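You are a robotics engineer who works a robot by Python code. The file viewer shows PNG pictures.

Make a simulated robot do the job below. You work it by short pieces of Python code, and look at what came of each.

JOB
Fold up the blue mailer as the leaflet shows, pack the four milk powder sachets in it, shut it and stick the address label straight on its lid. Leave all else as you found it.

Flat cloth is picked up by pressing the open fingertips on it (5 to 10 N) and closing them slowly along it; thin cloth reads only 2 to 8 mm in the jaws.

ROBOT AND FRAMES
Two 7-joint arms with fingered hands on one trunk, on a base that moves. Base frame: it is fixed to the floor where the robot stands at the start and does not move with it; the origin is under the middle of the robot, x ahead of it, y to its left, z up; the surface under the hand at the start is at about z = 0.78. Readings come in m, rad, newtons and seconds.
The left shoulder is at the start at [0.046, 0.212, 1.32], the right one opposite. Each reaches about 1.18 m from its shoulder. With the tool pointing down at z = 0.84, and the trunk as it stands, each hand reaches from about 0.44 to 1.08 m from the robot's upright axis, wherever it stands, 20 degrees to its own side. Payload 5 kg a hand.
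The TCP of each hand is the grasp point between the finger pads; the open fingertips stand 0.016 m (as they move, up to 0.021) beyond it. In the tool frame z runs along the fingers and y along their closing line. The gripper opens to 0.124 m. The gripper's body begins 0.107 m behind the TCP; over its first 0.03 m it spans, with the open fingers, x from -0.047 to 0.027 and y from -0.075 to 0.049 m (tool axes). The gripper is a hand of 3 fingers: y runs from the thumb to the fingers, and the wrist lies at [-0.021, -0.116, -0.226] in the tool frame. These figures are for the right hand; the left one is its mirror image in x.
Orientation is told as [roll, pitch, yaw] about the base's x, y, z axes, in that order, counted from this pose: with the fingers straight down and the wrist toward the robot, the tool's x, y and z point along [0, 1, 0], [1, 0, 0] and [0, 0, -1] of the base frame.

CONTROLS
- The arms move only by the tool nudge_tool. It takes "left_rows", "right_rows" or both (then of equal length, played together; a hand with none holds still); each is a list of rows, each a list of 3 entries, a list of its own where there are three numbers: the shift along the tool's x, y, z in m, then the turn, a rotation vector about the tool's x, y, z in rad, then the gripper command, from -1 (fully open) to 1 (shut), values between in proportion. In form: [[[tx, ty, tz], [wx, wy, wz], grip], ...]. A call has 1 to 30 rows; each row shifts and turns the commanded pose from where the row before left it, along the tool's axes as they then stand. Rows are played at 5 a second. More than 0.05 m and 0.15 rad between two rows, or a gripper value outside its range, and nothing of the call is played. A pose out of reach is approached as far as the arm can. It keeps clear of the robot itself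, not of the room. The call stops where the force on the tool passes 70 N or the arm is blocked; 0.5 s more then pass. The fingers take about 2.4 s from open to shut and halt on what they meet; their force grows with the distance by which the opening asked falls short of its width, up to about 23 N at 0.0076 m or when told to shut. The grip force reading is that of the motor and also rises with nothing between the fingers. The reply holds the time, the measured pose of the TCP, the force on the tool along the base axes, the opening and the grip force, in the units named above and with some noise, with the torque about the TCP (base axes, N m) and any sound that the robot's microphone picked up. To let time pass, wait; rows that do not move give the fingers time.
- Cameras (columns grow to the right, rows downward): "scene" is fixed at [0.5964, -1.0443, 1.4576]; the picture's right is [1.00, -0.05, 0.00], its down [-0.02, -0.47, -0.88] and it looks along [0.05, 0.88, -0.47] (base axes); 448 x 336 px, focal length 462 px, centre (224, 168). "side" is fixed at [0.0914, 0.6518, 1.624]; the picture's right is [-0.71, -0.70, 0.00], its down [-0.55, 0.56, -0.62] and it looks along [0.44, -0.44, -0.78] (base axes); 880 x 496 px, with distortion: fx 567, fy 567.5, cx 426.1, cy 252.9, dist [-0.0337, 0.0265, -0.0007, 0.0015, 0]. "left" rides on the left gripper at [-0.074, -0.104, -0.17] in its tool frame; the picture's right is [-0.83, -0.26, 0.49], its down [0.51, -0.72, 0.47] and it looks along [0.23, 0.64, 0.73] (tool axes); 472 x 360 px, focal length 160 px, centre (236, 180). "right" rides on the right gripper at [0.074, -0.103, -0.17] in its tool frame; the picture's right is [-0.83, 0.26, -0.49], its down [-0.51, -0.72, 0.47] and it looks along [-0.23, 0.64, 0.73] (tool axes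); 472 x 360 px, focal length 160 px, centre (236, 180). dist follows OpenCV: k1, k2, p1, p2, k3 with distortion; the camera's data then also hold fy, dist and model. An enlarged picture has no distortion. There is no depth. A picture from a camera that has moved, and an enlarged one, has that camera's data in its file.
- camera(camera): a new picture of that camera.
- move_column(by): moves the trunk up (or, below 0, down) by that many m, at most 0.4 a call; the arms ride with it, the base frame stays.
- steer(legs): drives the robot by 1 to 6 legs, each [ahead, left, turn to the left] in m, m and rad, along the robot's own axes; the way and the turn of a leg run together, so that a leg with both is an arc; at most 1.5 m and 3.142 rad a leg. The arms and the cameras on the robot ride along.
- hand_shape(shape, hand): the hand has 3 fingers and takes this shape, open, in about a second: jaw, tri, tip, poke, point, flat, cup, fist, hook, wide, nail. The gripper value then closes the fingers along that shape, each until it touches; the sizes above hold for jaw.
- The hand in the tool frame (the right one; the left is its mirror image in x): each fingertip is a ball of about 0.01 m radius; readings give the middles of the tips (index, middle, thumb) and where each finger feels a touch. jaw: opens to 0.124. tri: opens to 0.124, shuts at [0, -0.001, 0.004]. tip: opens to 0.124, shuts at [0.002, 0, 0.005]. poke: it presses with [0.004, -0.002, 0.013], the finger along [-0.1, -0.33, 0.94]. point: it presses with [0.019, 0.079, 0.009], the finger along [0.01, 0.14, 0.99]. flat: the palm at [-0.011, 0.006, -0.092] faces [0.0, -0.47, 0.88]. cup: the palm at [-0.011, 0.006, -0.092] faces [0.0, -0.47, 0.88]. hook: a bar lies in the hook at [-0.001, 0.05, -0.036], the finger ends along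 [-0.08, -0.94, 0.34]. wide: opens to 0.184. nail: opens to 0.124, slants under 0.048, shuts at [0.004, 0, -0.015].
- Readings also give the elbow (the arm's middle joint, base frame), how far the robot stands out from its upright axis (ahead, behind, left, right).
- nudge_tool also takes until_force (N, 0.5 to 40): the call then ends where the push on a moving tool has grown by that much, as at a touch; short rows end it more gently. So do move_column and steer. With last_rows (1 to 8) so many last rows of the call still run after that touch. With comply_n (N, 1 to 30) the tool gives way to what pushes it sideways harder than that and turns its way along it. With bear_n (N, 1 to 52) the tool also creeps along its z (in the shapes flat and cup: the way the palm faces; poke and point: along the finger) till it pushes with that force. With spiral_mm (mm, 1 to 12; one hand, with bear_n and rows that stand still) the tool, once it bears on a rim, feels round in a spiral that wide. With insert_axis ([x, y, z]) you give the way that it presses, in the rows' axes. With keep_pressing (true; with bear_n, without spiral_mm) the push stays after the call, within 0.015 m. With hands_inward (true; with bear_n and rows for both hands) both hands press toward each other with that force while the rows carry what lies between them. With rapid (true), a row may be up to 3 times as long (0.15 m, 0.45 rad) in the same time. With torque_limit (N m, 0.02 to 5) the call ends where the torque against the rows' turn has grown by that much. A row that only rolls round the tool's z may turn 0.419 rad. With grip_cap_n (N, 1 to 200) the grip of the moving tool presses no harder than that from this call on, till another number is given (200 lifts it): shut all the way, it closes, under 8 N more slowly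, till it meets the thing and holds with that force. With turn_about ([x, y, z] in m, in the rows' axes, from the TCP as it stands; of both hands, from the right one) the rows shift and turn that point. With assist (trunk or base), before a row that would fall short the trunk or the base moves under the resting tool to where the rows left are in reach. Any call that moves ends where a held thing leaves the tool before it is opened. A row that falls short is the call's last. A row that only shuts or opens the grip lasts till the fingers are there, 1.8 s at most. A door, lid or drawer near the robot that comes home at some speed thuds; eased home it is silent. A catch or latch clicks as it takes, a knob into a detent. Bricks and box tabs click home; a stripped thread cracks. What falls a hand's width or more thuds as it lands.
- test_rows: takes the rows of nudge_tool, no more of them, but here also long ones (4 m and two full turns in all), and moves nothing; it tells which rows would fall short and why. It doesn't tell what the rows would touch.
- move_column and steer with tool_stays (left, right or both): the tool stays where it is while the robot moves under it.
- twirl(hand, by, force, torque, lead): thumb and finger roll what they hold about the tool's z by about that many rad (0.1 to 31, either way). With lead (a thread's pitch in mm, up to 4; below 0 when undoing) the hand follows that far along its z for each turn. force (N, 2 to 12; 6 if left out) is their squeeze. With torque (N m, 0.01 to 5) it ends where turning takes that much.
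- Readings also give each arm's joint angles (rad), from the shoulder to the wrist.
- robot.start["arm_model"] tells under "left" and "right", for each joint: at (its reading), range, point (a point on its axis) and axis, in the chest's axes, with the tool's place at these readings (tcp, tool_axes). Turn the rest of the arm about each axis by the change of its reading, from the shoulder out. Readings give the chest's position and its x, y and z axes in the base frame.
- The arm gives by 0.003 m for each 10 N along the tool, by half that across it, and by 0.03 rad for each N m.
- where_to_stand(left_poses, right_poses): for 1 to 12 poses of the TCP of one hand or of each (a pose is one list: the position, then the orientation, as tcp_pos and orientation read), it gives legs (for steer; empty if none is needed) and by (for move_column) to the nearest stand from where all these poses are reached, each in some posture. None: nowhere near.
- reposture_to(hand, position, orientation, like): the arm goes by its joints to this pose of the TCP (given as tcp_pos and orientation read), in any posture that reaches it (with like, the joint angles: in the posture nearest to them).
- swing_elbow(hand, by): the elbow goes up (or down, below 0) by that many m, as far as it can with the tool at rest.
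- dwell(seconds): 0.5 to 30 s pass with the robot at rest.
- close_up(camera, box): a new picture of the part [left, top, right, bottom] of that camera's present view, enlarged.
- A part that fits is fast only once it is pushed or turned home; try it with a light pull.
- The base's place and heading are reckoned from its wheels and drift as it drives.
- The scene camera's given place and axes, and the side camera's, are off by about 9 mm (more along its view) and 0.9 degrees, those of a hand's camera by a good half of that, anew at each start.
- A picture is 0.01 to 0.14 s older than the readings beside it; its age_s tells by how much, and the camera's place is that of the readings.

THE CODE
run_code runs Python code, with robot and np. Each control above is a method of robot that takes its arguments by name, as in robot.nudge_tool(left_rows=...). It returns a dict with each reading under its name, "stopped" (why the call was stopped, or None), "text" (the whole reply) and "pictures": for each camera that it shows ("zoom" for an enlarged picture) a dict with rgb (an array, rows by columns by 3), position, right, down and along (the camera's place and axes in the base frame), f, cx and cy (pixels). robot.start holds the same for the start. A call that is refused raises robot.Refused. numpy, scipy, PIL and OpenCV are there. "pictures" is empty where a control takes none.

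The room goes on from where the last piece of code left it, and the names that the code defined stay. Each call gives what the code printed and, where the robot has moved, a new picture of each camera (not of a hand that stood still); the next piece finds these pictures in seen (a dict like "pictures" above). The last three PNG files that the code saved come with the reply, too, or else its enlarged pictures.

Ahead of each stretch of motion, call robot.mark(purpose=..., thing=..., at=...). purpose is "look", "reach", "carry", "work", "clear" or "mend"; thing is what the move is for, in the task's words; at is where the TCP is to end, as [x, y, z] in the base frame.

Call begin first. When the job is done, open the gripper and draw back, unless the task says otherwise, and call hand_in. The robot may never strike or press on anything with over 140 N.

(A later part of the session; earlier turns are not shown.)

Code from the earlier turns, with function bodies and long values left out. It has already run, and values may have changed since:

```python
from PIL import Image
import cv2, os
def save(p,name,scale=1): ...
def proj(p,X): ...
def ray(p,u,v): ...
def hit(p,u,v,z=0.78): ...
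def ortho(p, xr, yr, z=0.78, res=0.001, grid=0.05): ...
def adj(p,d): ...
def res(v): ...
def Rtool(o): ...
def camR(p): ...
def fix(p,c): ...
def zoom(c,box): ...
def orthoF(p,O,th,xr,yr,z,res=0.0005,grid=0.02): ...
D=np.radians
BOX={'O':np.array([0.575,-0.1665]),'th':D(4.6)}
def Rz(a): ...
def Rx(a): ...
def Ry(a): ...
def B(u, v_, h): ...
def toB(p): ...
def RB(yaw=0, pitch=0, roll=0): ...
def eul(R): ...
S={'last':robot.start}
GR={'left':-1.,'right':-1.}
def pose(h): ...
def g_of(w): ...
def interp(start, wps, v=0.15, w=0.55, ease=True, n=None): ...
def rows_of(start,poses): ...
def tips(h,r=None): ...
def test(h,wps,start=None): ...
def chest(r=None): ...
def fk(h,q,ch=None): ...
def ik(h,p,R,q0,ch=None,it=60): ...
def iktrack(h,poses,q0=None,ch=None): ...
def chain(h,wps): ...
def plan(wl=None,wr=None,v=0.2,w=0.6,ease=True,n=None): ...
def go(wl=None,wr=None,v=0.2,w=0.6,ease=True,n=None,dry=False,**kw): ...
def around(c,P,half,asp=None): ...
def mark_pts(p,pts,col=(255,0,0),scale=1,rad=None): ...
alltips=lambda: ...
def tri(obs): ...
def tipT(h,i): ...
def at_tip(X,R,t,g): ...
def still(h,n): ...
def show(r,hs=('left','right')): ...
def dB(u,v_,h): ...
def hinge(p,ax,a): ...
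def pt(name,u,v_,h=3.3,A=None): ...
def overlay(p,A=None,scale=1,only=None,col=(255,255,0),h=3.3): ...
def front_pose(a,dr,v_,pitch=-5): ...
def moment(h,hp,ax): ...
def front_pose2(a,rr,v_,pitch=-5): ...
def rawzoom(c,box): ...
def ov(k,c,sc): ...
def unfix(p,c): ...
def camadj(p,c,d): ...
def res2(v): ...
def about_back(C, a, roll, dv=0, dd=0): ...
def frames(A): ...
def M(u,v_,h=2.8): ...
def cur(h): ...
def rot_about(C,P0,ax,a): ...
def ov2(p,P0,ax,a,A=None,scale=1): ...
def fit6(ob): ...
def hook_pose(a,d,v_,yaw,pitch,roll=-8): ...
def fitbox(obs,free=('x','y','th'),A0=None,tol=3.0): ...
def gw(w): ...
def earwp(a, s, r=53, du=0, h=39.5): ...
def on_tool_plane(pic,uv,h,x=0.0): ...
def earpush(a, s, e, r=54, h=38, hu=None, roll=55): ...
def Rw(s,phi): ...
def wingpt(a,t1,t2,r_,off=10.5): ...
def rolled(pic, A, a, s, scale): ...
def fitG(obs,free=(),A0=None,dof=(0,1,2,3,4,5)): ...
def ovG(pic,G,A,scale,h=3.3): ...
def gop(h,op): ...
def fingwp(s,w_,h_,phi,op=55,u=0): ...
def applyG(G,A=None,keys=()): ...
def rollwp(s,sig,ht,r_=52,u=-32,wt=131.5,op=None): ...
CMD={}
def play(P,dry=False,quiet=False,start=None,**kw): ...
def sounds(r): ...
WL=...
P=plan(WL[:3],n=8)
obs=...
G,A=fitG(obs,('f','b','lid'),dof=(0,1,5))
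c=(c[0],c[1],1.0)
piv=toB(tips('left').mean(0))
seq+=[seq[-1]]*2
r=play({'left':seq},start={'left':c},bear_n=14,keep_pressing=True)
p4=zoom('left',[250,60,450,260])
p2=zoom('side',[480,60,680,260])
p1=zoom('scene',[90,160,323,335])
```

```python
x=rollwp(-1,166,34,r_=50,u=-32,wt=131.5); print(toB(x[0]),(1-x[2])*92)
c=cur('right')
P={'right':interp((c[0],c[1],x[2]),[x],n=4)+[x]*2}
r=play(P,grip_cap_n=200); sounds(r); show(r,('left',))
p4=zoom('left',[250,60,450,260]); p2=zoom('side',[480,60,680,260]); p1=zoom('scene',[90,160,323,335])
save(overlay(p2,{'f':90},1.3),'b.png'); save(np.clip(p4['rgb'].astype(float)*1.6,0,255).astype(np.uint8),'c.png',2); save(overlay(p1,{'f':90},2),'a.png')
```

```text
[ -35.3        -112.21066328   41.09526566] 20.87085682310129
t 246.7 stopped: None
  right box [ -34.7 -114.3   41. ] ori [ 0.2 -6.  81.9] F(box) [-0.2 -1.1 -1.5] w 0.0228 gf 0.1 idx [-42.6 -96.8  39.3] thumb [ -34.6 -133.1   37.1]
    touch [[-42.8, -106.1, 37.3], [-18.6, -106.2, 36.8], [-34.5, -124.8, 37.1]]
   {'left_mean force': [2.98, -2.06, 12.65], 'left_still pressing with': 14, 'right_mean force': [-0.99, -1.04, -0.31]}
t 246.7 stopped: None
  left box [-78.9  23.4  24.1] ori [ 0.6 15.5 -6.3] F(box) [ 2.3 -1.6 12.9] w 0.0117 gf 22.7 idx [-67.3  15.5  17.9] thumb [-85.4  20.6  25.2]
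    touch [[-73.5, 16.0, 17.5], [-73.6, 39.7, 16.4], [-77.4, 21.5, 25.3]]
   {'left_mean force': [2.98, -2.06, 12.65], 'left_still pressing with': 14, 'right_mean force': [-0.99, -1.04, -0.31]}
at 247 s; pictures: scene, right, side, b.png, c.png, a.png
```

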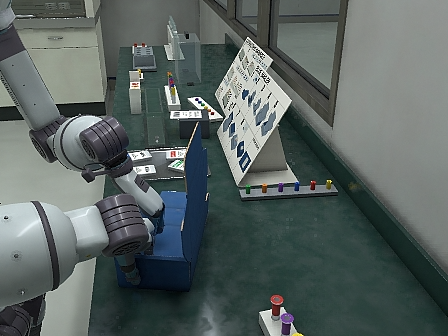

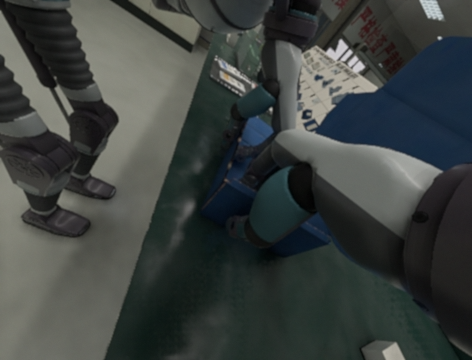

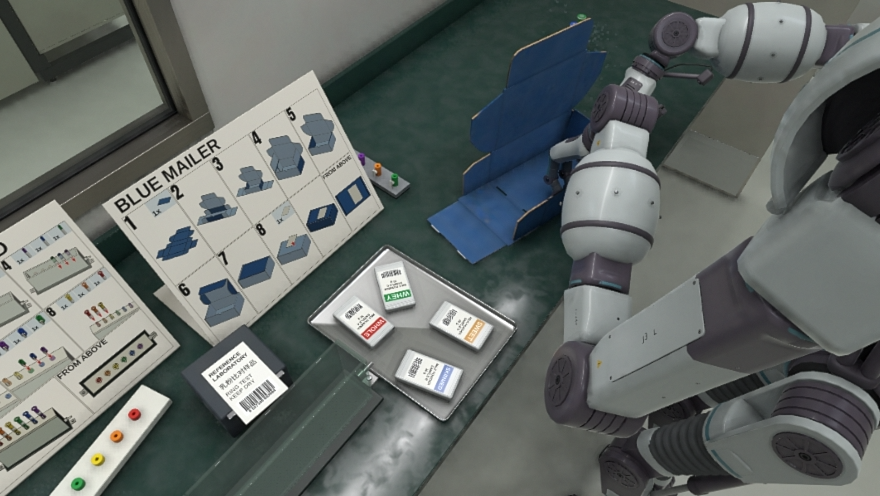

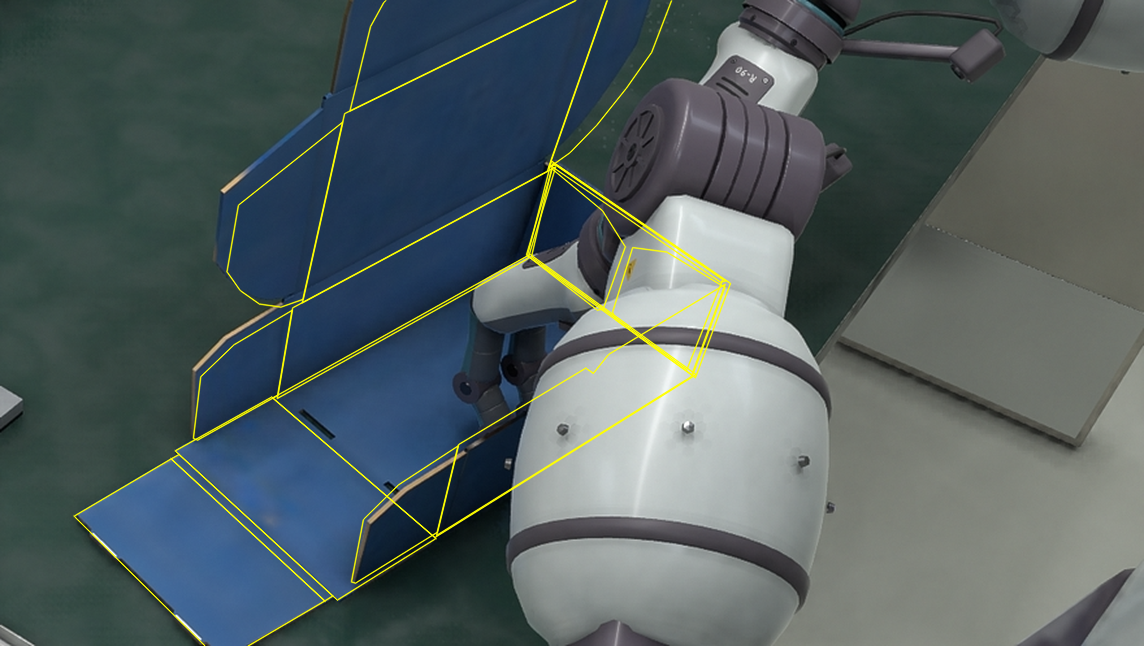

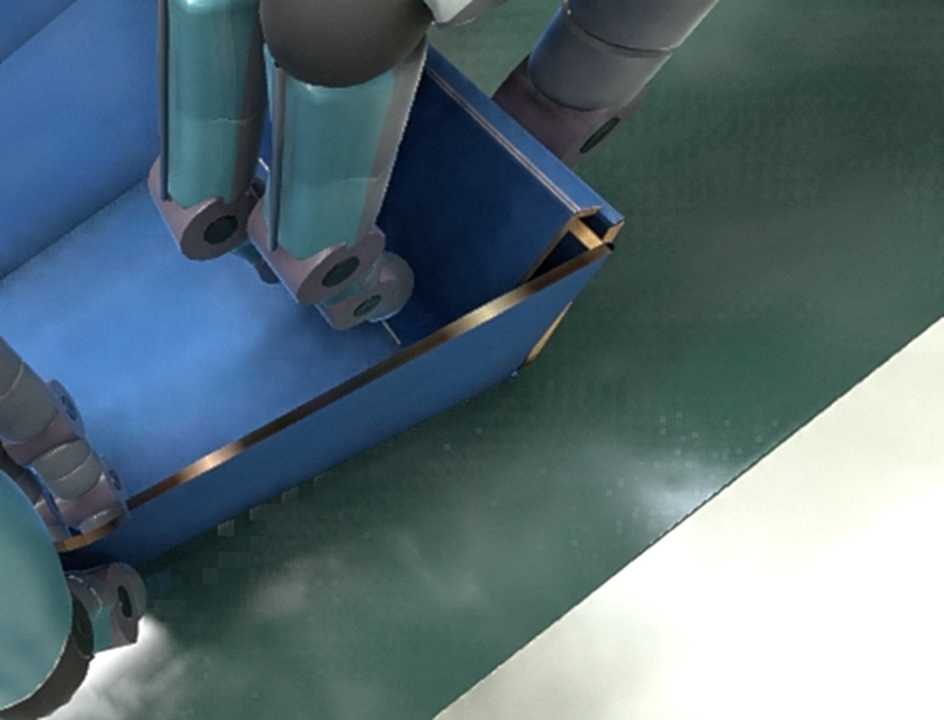

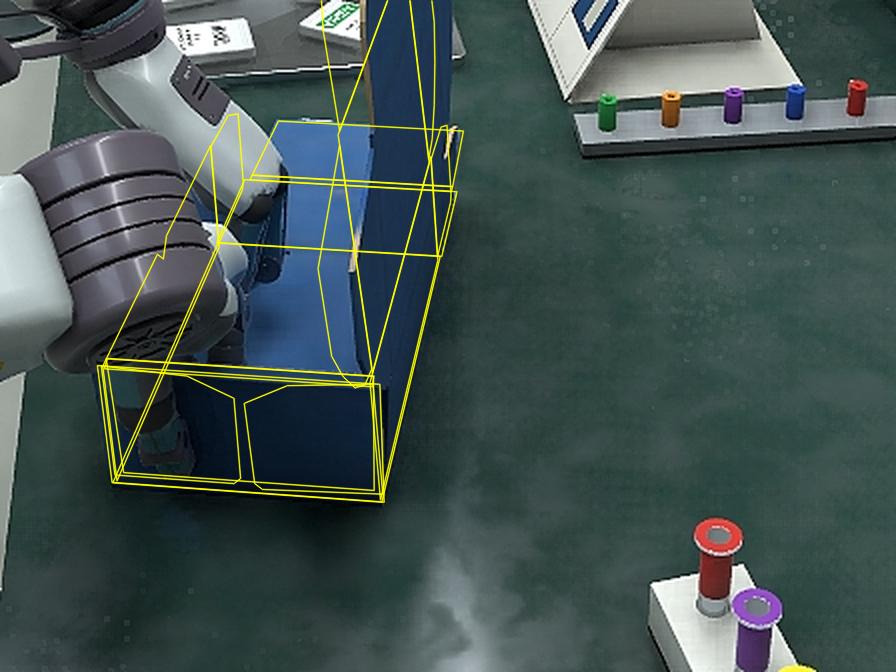

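```python
c=cur('left'); piv=toB((tips('left')[0]+tips('left')[2])/2)
seq=[(lambda x:(x[0]+dB(1.0*k/3,0,0),x[1],1.0))(rot_about(c,piv,(0,1,0),3.5*k/3)) for k in (1,2,3)]
r=play({'left':seq+[seq[-1]]},bear_n=14,keep_pressing=True); sounds(r)
robot.mark(purpose="work", thing="the mailer's right inner wall, tabs into the slots", at=B(-35,-117,34).tolist())
x=rollwp(-1,180,33,r_=50,u=-32,wt=130.5); x=(x[0],Rw(-1,3),1.0)
P={'right':interp(cur('right'),[x],n=4)+[x]*3}
r=play(P); sounds(r)
if not r['stopped']:
    piv=toB(tips('right')[2]); seq=[rot_about(x,piv,(1,0,0),-a) for a in (0,1.5,3,4.5,6,7.5,7.5,7.5)]
    r=play({'right':seq},start={'right':x},bear_n=22); sounds(r); show(r,('left',))
p4=zoom('left',[280,90,420,220]); p2=around('side',B(20,-112,30),45); p1=zoom('scene',[100,230,220,320])
br=lambda p,k=1.7: np.clip(p['rgb'].astype(float)*k,0,255).astype(np.uint8)
save(br(p2),'b.png',1.3); save(br(p4),'c.png',2); save(br(p1),'a.png',2)
```

```text
t 247.8 stopped: None
  left box [-79.8  21.4  25.3] ori [ 1.  19.  -6.1] F(box) [ 4.3  0.1 12.5] w 0.0116 gf 22.8 idx [-68.8  14.   18.3] thumb [-86.3  19.9  28. ]
    touch [[-75.5, 14.6, 18.4], [-75.6, 36.8, 18.1], [-78.8, 20.0, 26.5]]
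   {'left_still pressing with': 14}
t 249.3 stopped: None
  right box [ -34.9 -116.9   38.5] ori [-0.1 -3.2 81.7] F(box) [ 0.5 -1.8  0.4] w 0.0106 gf 23.0 idx [ -42.9 -106.4   36.7] thumb [ -34.5 -129.8   35.6]
    touch [[-42.7, -112.6, 35.4], [-19.8, -112.8, 36.2], [-35.3, -121.5, 34.8]]
   {'left_mean force': [2.14, 0.95, 13.69], 'left_still pressing with': 14, 'right_mean force': [-0.89, -3.82, 0.49]}
t 251.1 stopped: None
  right box [ -35.2 -116.    36.6] ori [-0.7  4.4 81.8] F(box) [-1.8 -6.1 21.1] w 0.0111 gf 22.6 idx [ -43.  -106.7   31.8] thumb [ -36.4 -129.    35. ]
    touch [[-42.7, -111.9, 31.6], [-20.8, -112.1, 33.7], [-35.9, -121.0, 34.6]]
   {'left_mean force': [5.91, 0.74, 13.6], 'left_still pressing with': 14, 'right_mean force': [-2.06, -5.49, 22.27]}
t 251.1 stopped: None
  left box [-79.1  23.3  25.6] ori [ 0.9 19.1 -6.5] F(box) [ 5.8  1.1 13. ] w 0.0113 gf 23.0 idx [-68.2  15.9  18.6] thumb [-85.7  21.9  28.3]
    touch [[-75.0, 16.2, 18.2], [-74.9, 39.0, 17.9], [-77.6, 22.5, 27.2]]
   {'left_mean force': [5.91, 0.74, 13.6], 'left_still pressing with': 14, 'right_mean force': [-2.06, -5.49, 22.27]}
at 251 s; pictures: scene, right, left, side, b.png, c.png, a.png
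```

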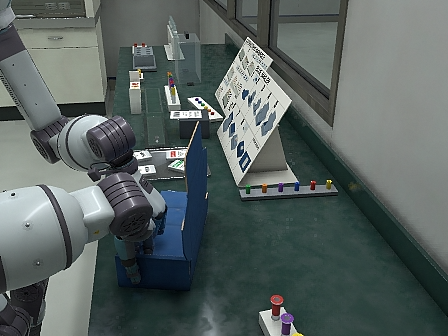

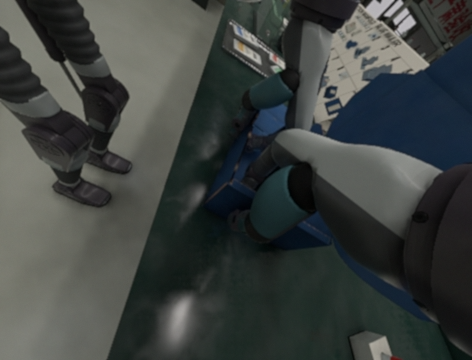

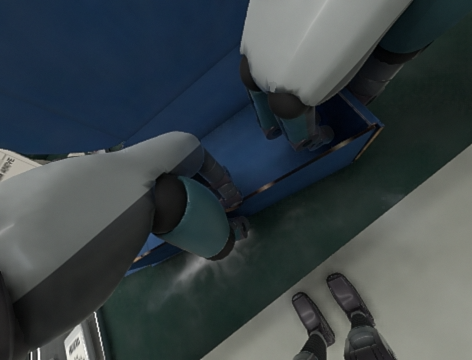

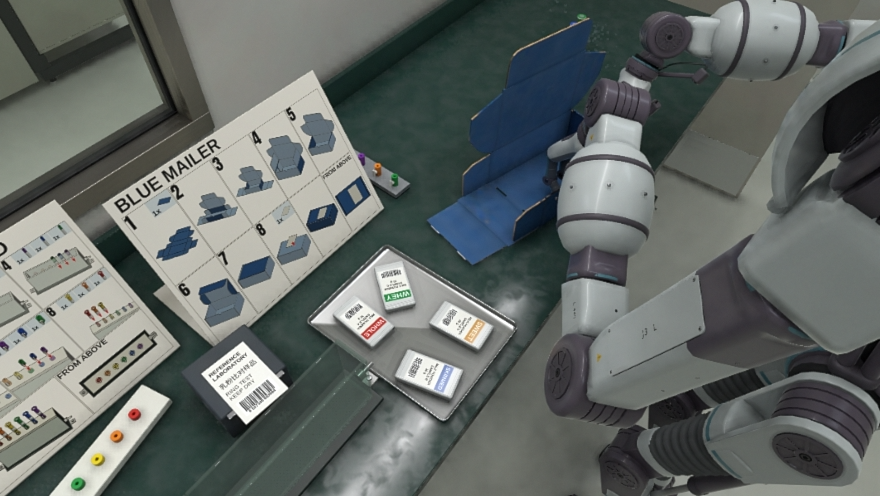

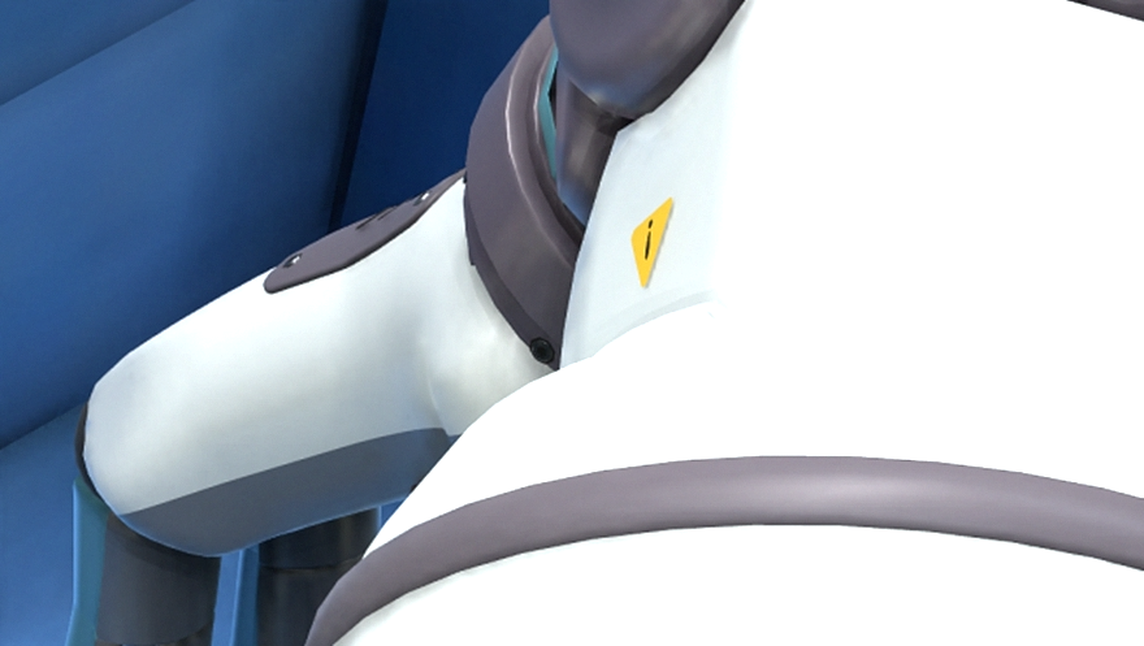

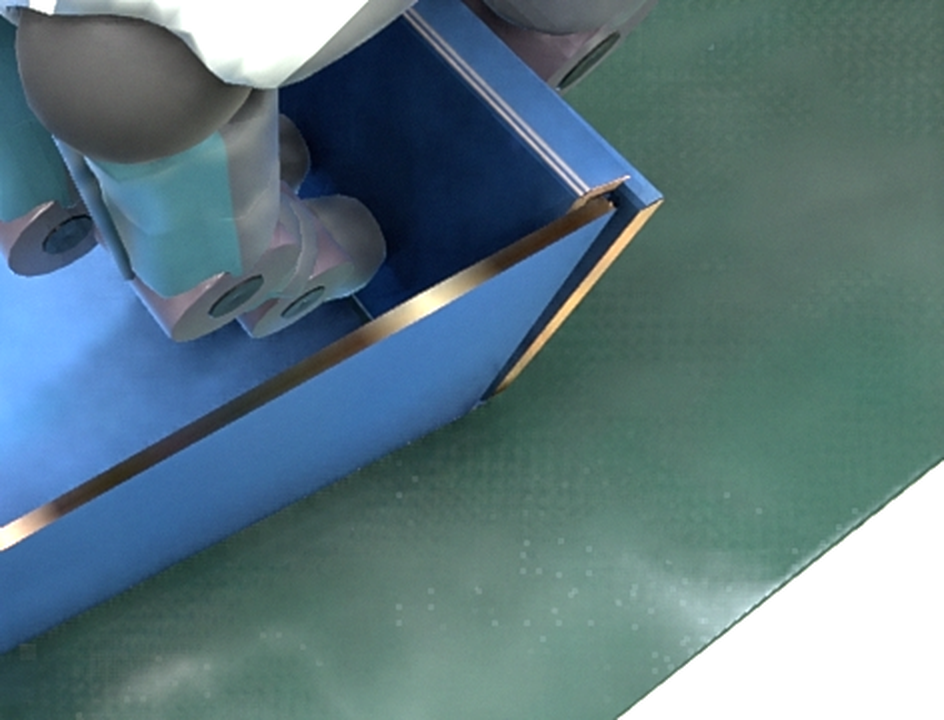

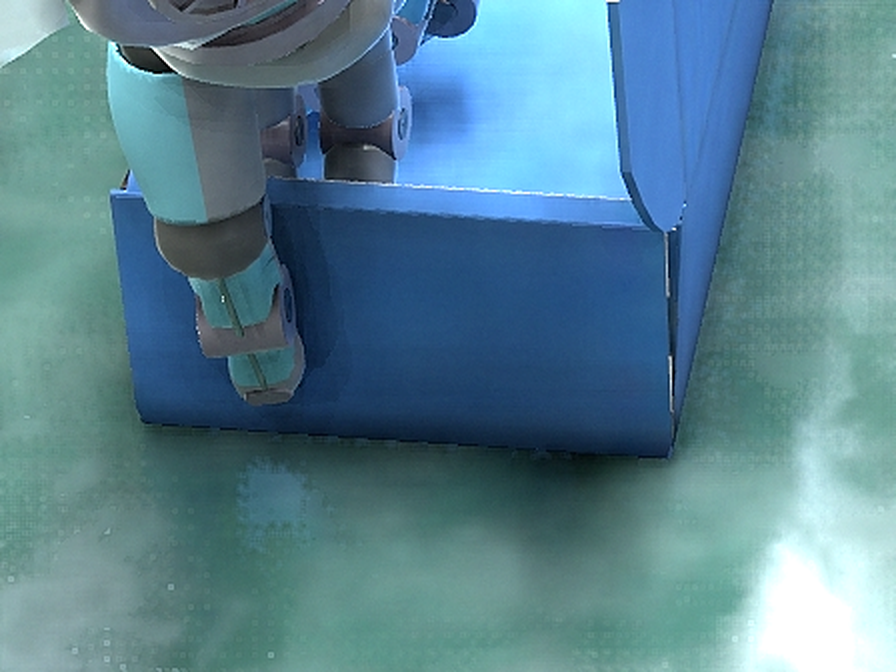

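```python
print(S['last']['text'][-900:])
p4=around('left',B(-72,-117,84),14); p5=around('left',B(-40,-112,3),20); p1=around('scene',B(60,-118,84),14); p3=around('right',B(-72,-117,84),16)
def draw(pic,polys,k=1.5,sc=2):
    im=np.array(Image.fromarray(br(pic,k)).resize((int(pic['rgb'].shape[1]*sc),int(pic['rgb'].shape[0]*sc)),Image.LANCZOS))
    for X,col in polys: cv2.polylines(im,[(proj(pic,np.array([B(*x) for x in X]))*sc*16).astype(np.int32)],False,col,1,cv2.LINE_AA,4)
    return im
L=[([(-73.4,-120.6,83.5),(-73.4,-120.6+6.5*np.cos(D(t)),83.5+6.5*np.sin(D(t)))],c) for t,c in((0,(255,255,0)),(15,(255,0,0)),(30,(0,255,0)))]
save(draw(p4,L),'a.png'); save(draw(p3,L,2.5),'b.png'); save(draw(p5,[],2.2),'c.png')
```

```text
046]
right_tcp_pos: [0.4529, -0.2621, 0.8166]
right_orientation: [-0.012, 0.076, 1.428]
right_ft_force: [-2.7, -5.8, 21.1]
right_mean force: [-2.06, -5.49, 22.27]
right_wrist_torque: [0.04, 0.02, -0.03]
right_width: 0.0111
right_finger_force: 22.6
right_shape: wide
right_fingertips: [[0.0079, 0.0096, 0.004], [-0.0143, 0.0115, 0.0031], [0.0012, -0.0129, 0.0026]]
right_touch: [[0.0076, 0.0044, 0.0046], [-0.0144, 0.0041, 0.0028], [0.0007, -0.0049, 0.0024]]
right_joint angles: [0.311, 0.97, -0.497, 1.988, 1.328, -1.154, -0.911]
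right_elbow: [0.0828, -0.5965, 1.0872]
right joints allow a turn about the tool's z of: [1.571, -2.793]
trunk travel left (down, up): [-0.547, 0.017]
robot x, y, heading: [-0.0039, -0.0013, 0.002]
stands out: [0.519, 0.26, 0.335, 0.694]
chest position: [-0.0032, -0.0004, 1.3685]
chest axes: [[0.9826, -0.0001, -0.1856], [0.0001, 1.0, -0.0004], [0.1856, 0.0004, 0.9826]]
at 251 s; pictures: a.png, b.png, c.png
```

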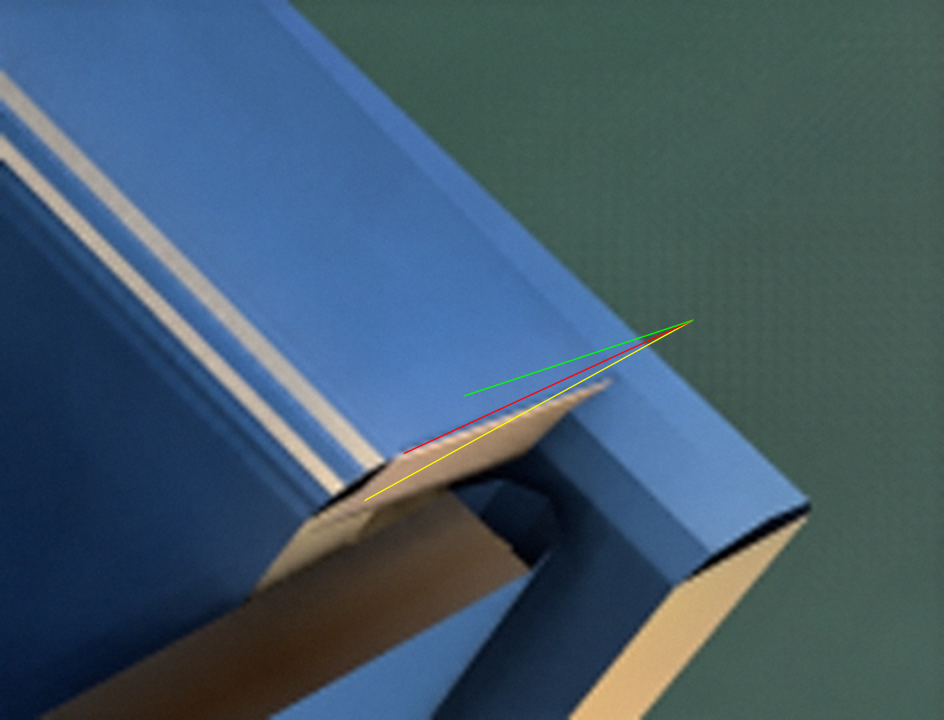

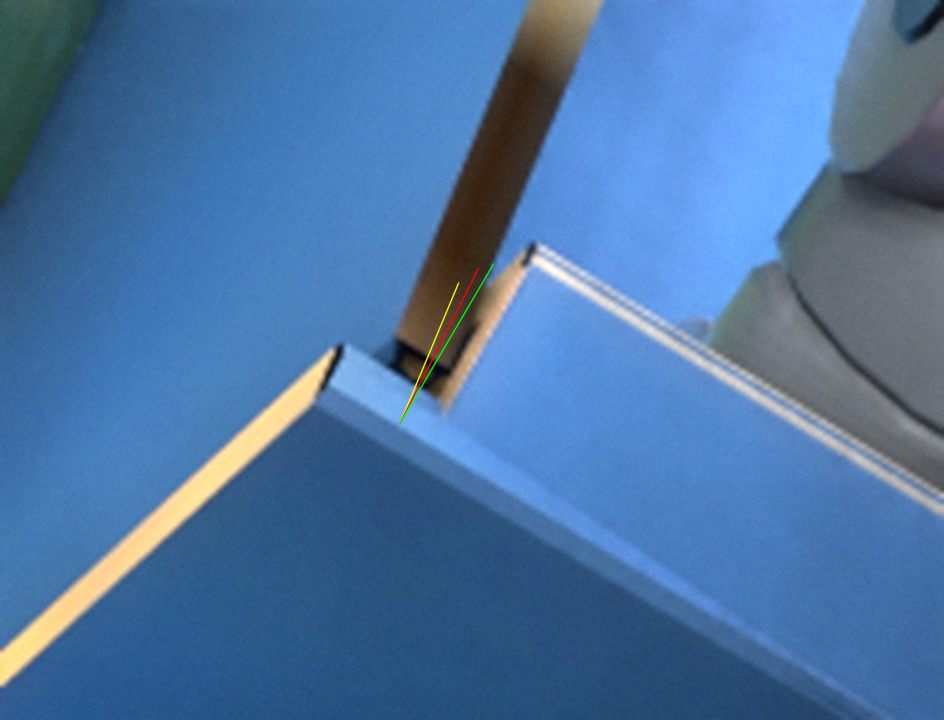

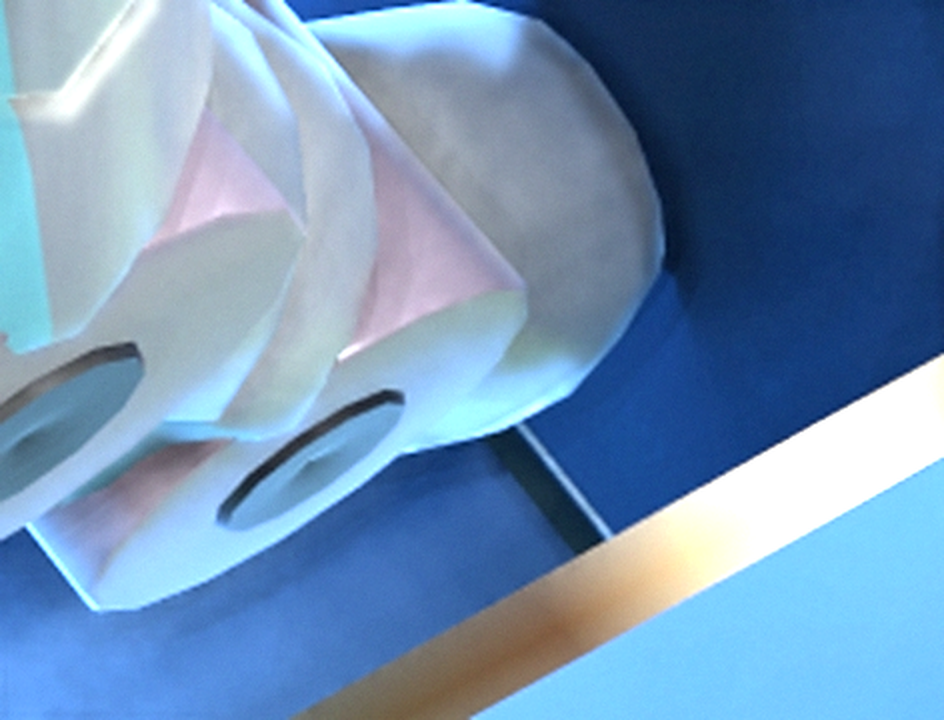

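```python
r=robot.nudge_tool(right_rows=still('right',6),bear_n=6,grip_cap_n=5); show(r); sounds(r)
p4=around('left',B(-72,-117,84),14); p5=around('left',B(-40,-112,3),20)
save(draw(p4,L),'a.png'); save(draw(p5,[],2.2),'c.png')
```

```text
t 252.8 stopped: None
  left box [-79.6  23.4  25. ] ori [ 0.9 19.  -6.2] F(box) [ 1.5  2.3 13.4] w 0.012 gf 23.0 idx [-69.6  14.6  18.4] thumb [-86.1  22.   27.7]
    touch [[-75.3, 13.8, 19.0], [-75.2, 40.1, 17.8], [-78.6, 21.3, 26.9]]
  right box [ -35.7 -116.8   34.2] ori [-0.5  4.4 81.9] F(box) [-0.7 -0.7  2.9] w 0.0113 gf 5.2 idx [ -43.2 -104.5   29.6] thumb [ -35.3 -131.8   32.8]
    touch [[-43.7, -113.0, 29.4], None, [-35.4, -122.4, 32.7]]
   {'left_mean force': [2.6, 1.65, 13.58], 'left_still pressing with': 14, 'right_mean force': [-0.98, -2.4, 6.43]}
at 253 s; pictures: scene, side, a.png, c.png
```

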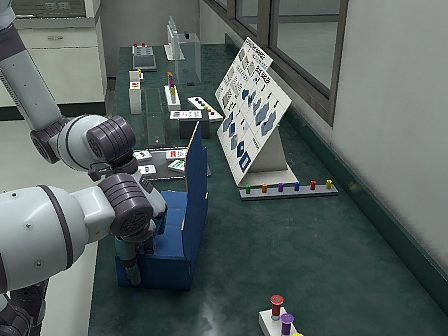

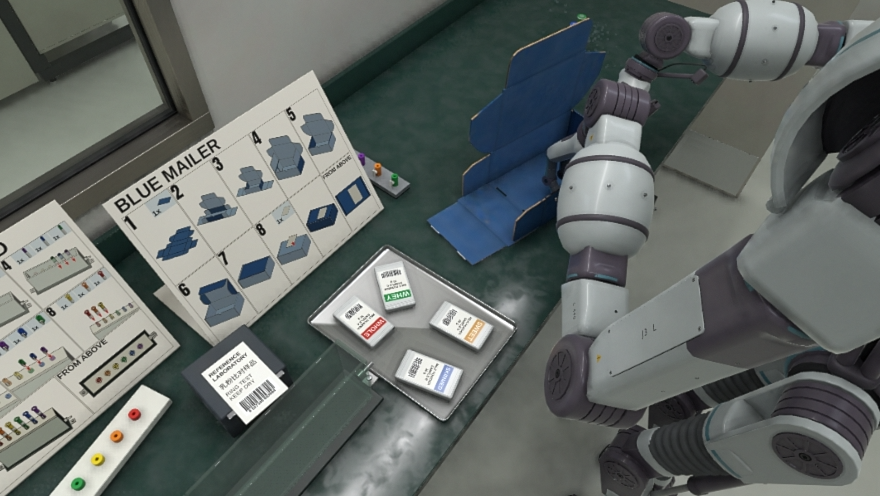

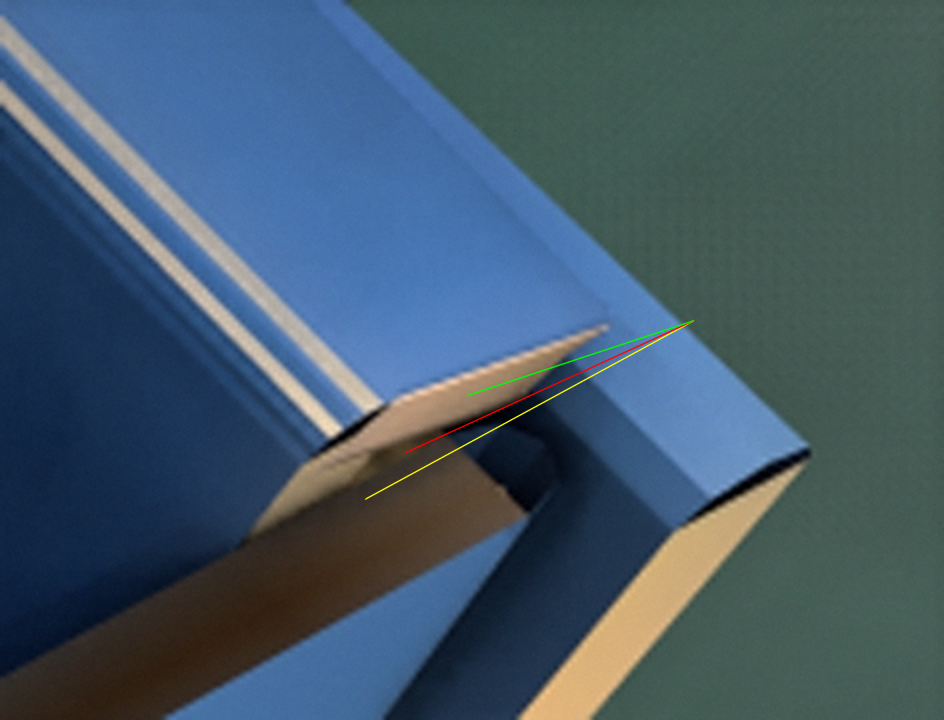

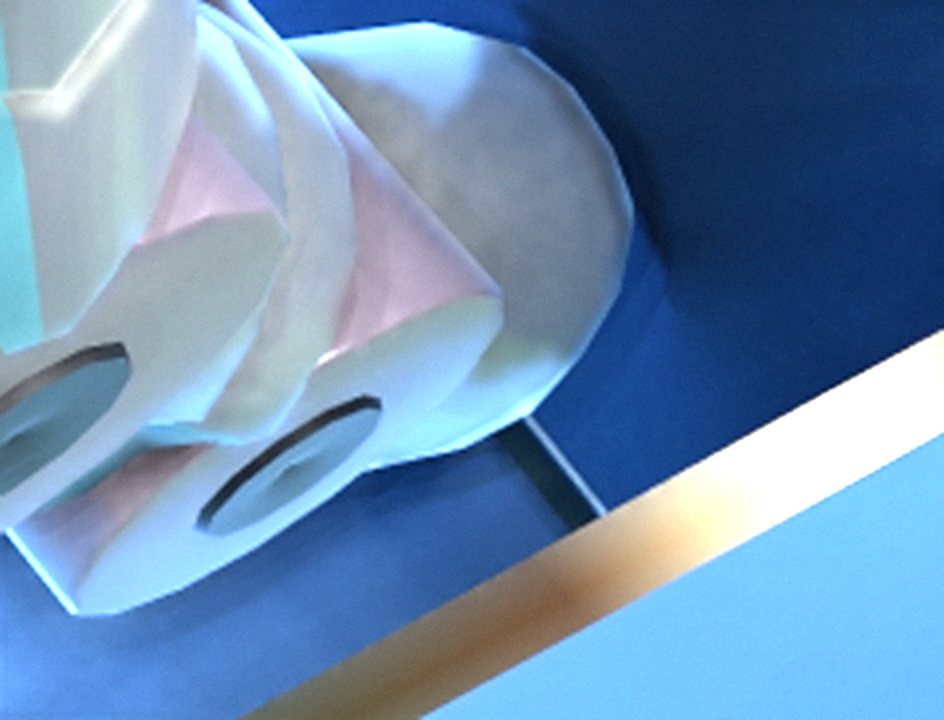

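```python
GR['right']=gw(17)
r=robot.nudge_tool(right_rows=still('right',3),grip_cap_n=200); show(r); sounds(r)
p4=around('left',B(-72,-117,84),14); p5=around('left',B(-40,-112,3),20); p6=around('side',B(40,114,3),16)
save(draw(p4,L),'a.png'); save(draw(p5,[],2.2),'c.png'); save(draw(p6,[([(10,120.6,2.8),(70,120.6,2.8)],(255,255,0)),([(10,112,2.8),(70,112,2.8)],(255,0,0)),([(10,116,2.8),(70,116,2.8)],(255,0,0))],1.5,1.2),'b.png')
```

```text
t 254.2 stopped: None
  left box [-79.9  23.2  24.9] ori [ 0.8 19.  -6.3] F(box) [ 0.4  2.4 15.2] w 0.0125 gf 22.5 idx [-69.5  15.4  18.2] thumb [-85.6  21.5  26.4]
    touch [[-75.9, 15.1, 18.4], [-76.0, 39.2, 17.8], [-78.3, 21.8, 25.9]]
  right box [ -34.9 -115.8   33.1] ori [-0.5  4.4 81.9] F(box) [-0.   1.   1.2] w 0.0165 gf 0.1 idx [ -44.  -101.4   27.8] thumb [ -34.9 -133.6   31.7]
    touch [[-44.3, -108.7, 28.7], None, None]
   {'left_mean force': [0.8, 1.38, 14.32], 'left_still pressing with': 14, 'right_mean force': [-0.17, -0.11, 1.24]}
at 254 s; pictures: scene, right, side, a.png, c.png, b.png
```

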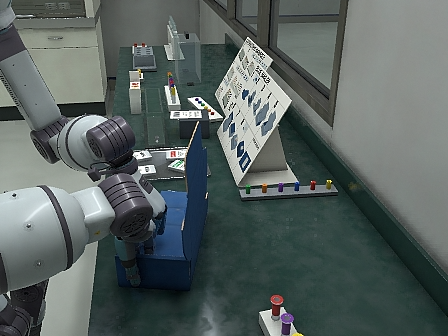

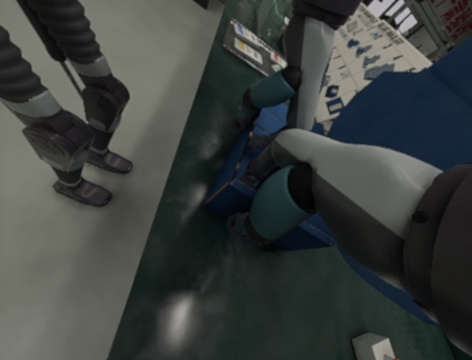

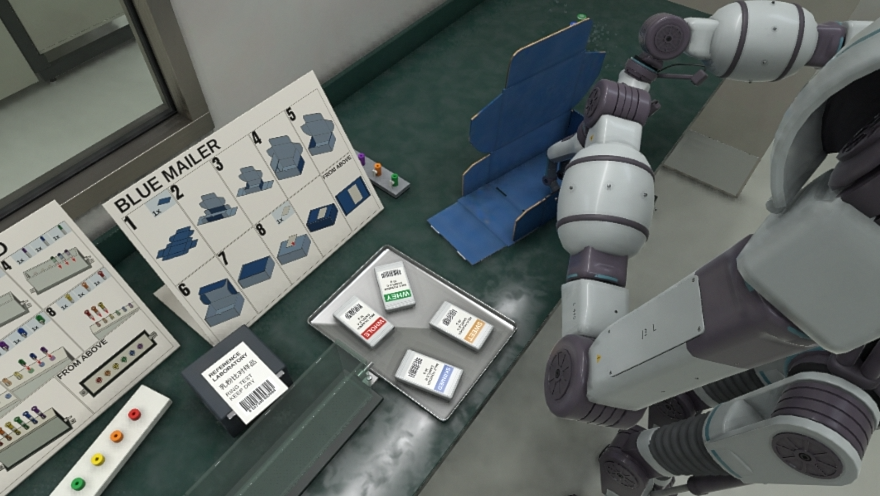

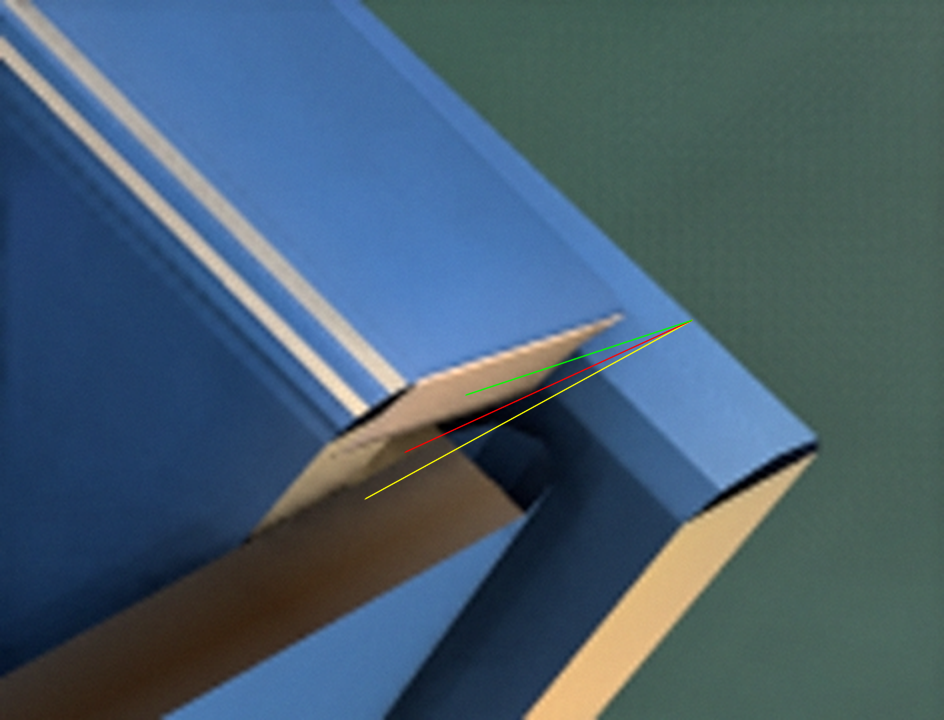

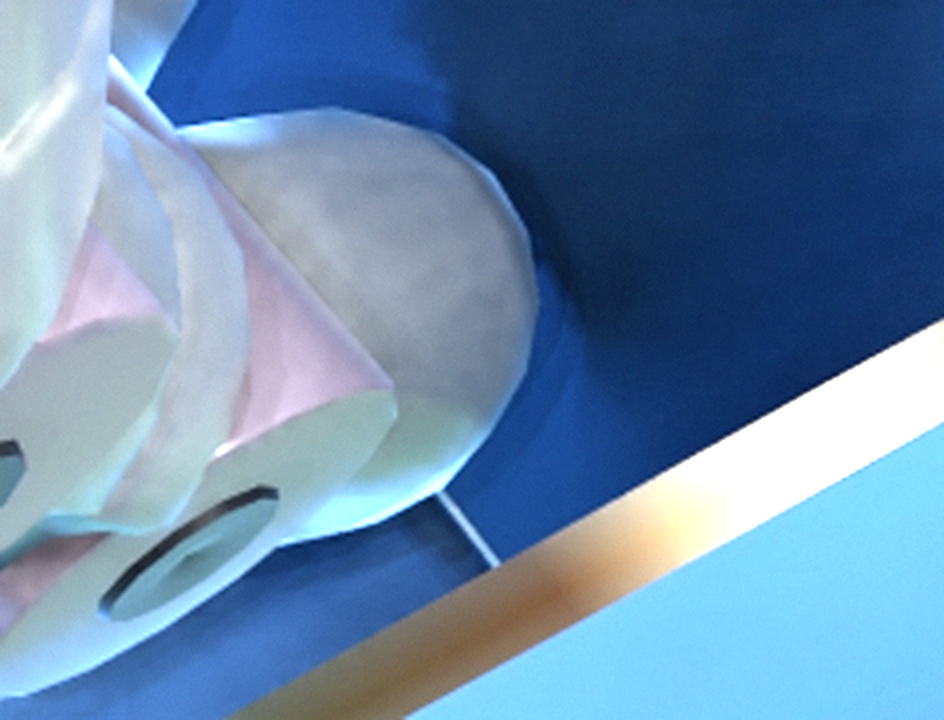

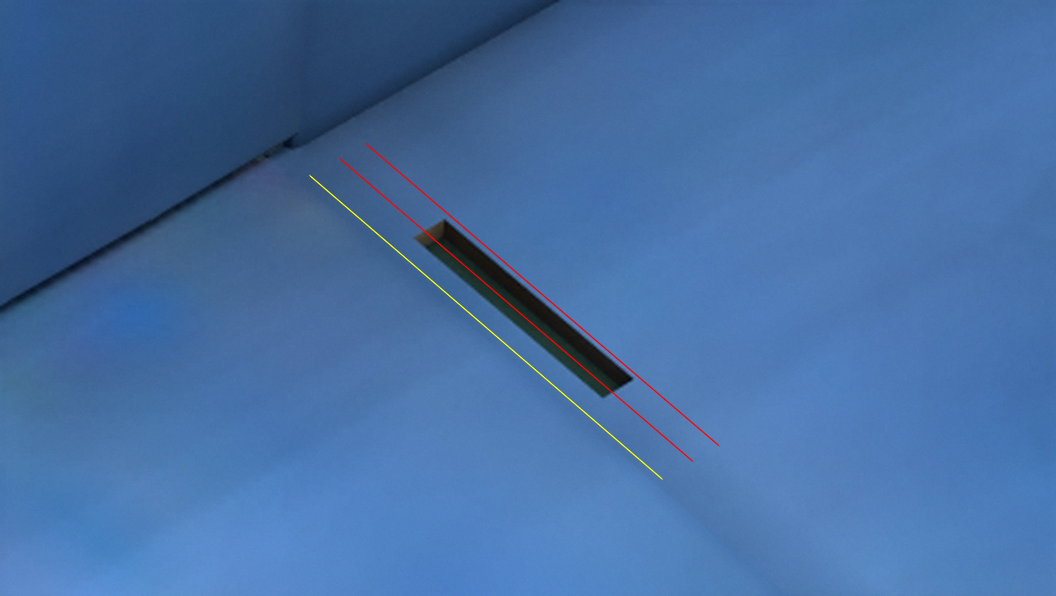

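```python
robot.mark(purpose="mend", thing="the mailer's right inner wall, tabs into the slots", at=B(22,-117,32).tolist())
Rr=Rw(-1,5)
W=[(B(-20,-115,33),Rw(-1,0),gw(17)),(B(22,-115,33),Rr,gw(17)),(B(22,-117,32),Rr,1.0)]
P={'right':interp(cur('right'),W[:2],n=6)}; P['right']+=[W[2]]*4
r=play(P); sounds(r)
if not r['stopped']:
    r=robot.nudge_tool(right_rows=still('right',3),bear_n=10,keep_pressing=True); show(r)
RLp=RB(-86,-15,0)
def shutwp(hand,X,R):
    t=np.array([-3.3 if hand=='right' else 3.3,3.3,3.7])/1000
    return (B(*X)-R@t,R,1.0)
pre=shutwp('left',(-55,-115.3,110),RLp)
WL=[(B(-78,23,29),RB(0,12,0),g_of(0.022)),(B(-80,20,75),RB(-5,3,0),g_of(0.035)),(B(-76,0,118),RB(-25,-5,0),g_of(0.03)),(B(-62,-70,128),RB(-68,-12,0),0.9),pre]
go(WL,dry=True)
for q,e in iktrack('left',plan(WL)['left'])[::3]: print(np.round(q,2),round(e,4))
p4=around('left',B(-72,-117,84),14); p5=around('left',B(-40,-112,3),20); p1=zoom('scene',[90,130,323,305])
save(draw(p4,L),'a.png'); save(draw(p5,[],2.2),'c.png'); save(overlay(p1,{'f':90,'b':88},2),'b.png')
```

```text
t 256.6 stopped: None
  right box [  21.  -117.7   30.9] ori [ 0.3 -4.6 81.6] F(box) [-0.6 -1.8 -0.2] w 0.0101 gf 22.7 idx [  13.  -105.9   27.3] thumb [  20.8 -129.8   27.6]
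    touch [[12.9, -112.2, 28.5], [37.3, -112.8, 28.2], [20.4, -121.9, 27.4]]
   {'left_mean force': [0.52, 1.73, 15.45], 'left_still pressing with': 14, 'right_mean force': [-0.3, -1.3, -0.02]}
t 257.3 stopped: None
  left box [-80.1  22.7  24. ] ori [ 0.8 19.  -6.3] F(box) [ 2.4  2.  15.3] w 0.013 gf 23.2 idx [-69.5  15.1  16.7] thumb [-85.7  21.   25.5]
    touch [[-74.4, 14.9, 17.5], [-75.9, 38.8, 16.1], [-78.5, 22.3, 25.9]]
  right box [  21.7 -117.2   30.3] ori [ 0.2 -4.9 81.6] F(box) [-2.9 -3.7 10.6] w 0.0107 gf 22.9 idx [  14.  -106.6   27. ] thumb [  21.4 -129.3   27. ]
    touch [[13.9, -112.5, 28.4], [37.8, -112.4, 27.5], [21.9, -121.4, 26.8]]
   {'left_mean force': [1.83, 2.15, 14.36], 'left_still pressing with': 14, 'right_mean force': [-2.73, -3.97, 6.01], 'right_still pressing with': 10}
rows 18 ['every row is in reach']
[ 0.44  0.14 -0.9   1.95  0.05 -1.76  0.8 ] 0.0001
[ 0.43  0.21 -0.96  2.08 -0.06 -1.67  0.79] 0.0
[ 0.49  0.28 -1.01  2.2   0.03 -1.53  0.63] 0.0
[ 0.58  0.35 -1.04  2.18  0.27 -1.31  0.41] 0.0
[ 0.7   0.37 -1.09  2.09  0.58 -1.11  0.13] 0.0
[ 0.84  0.35 -1.18  1.94  0.96 -0.96 -0.25] 0.0
at 257 s; pictures: scene, right, side, a.png, c.png, b.png
```

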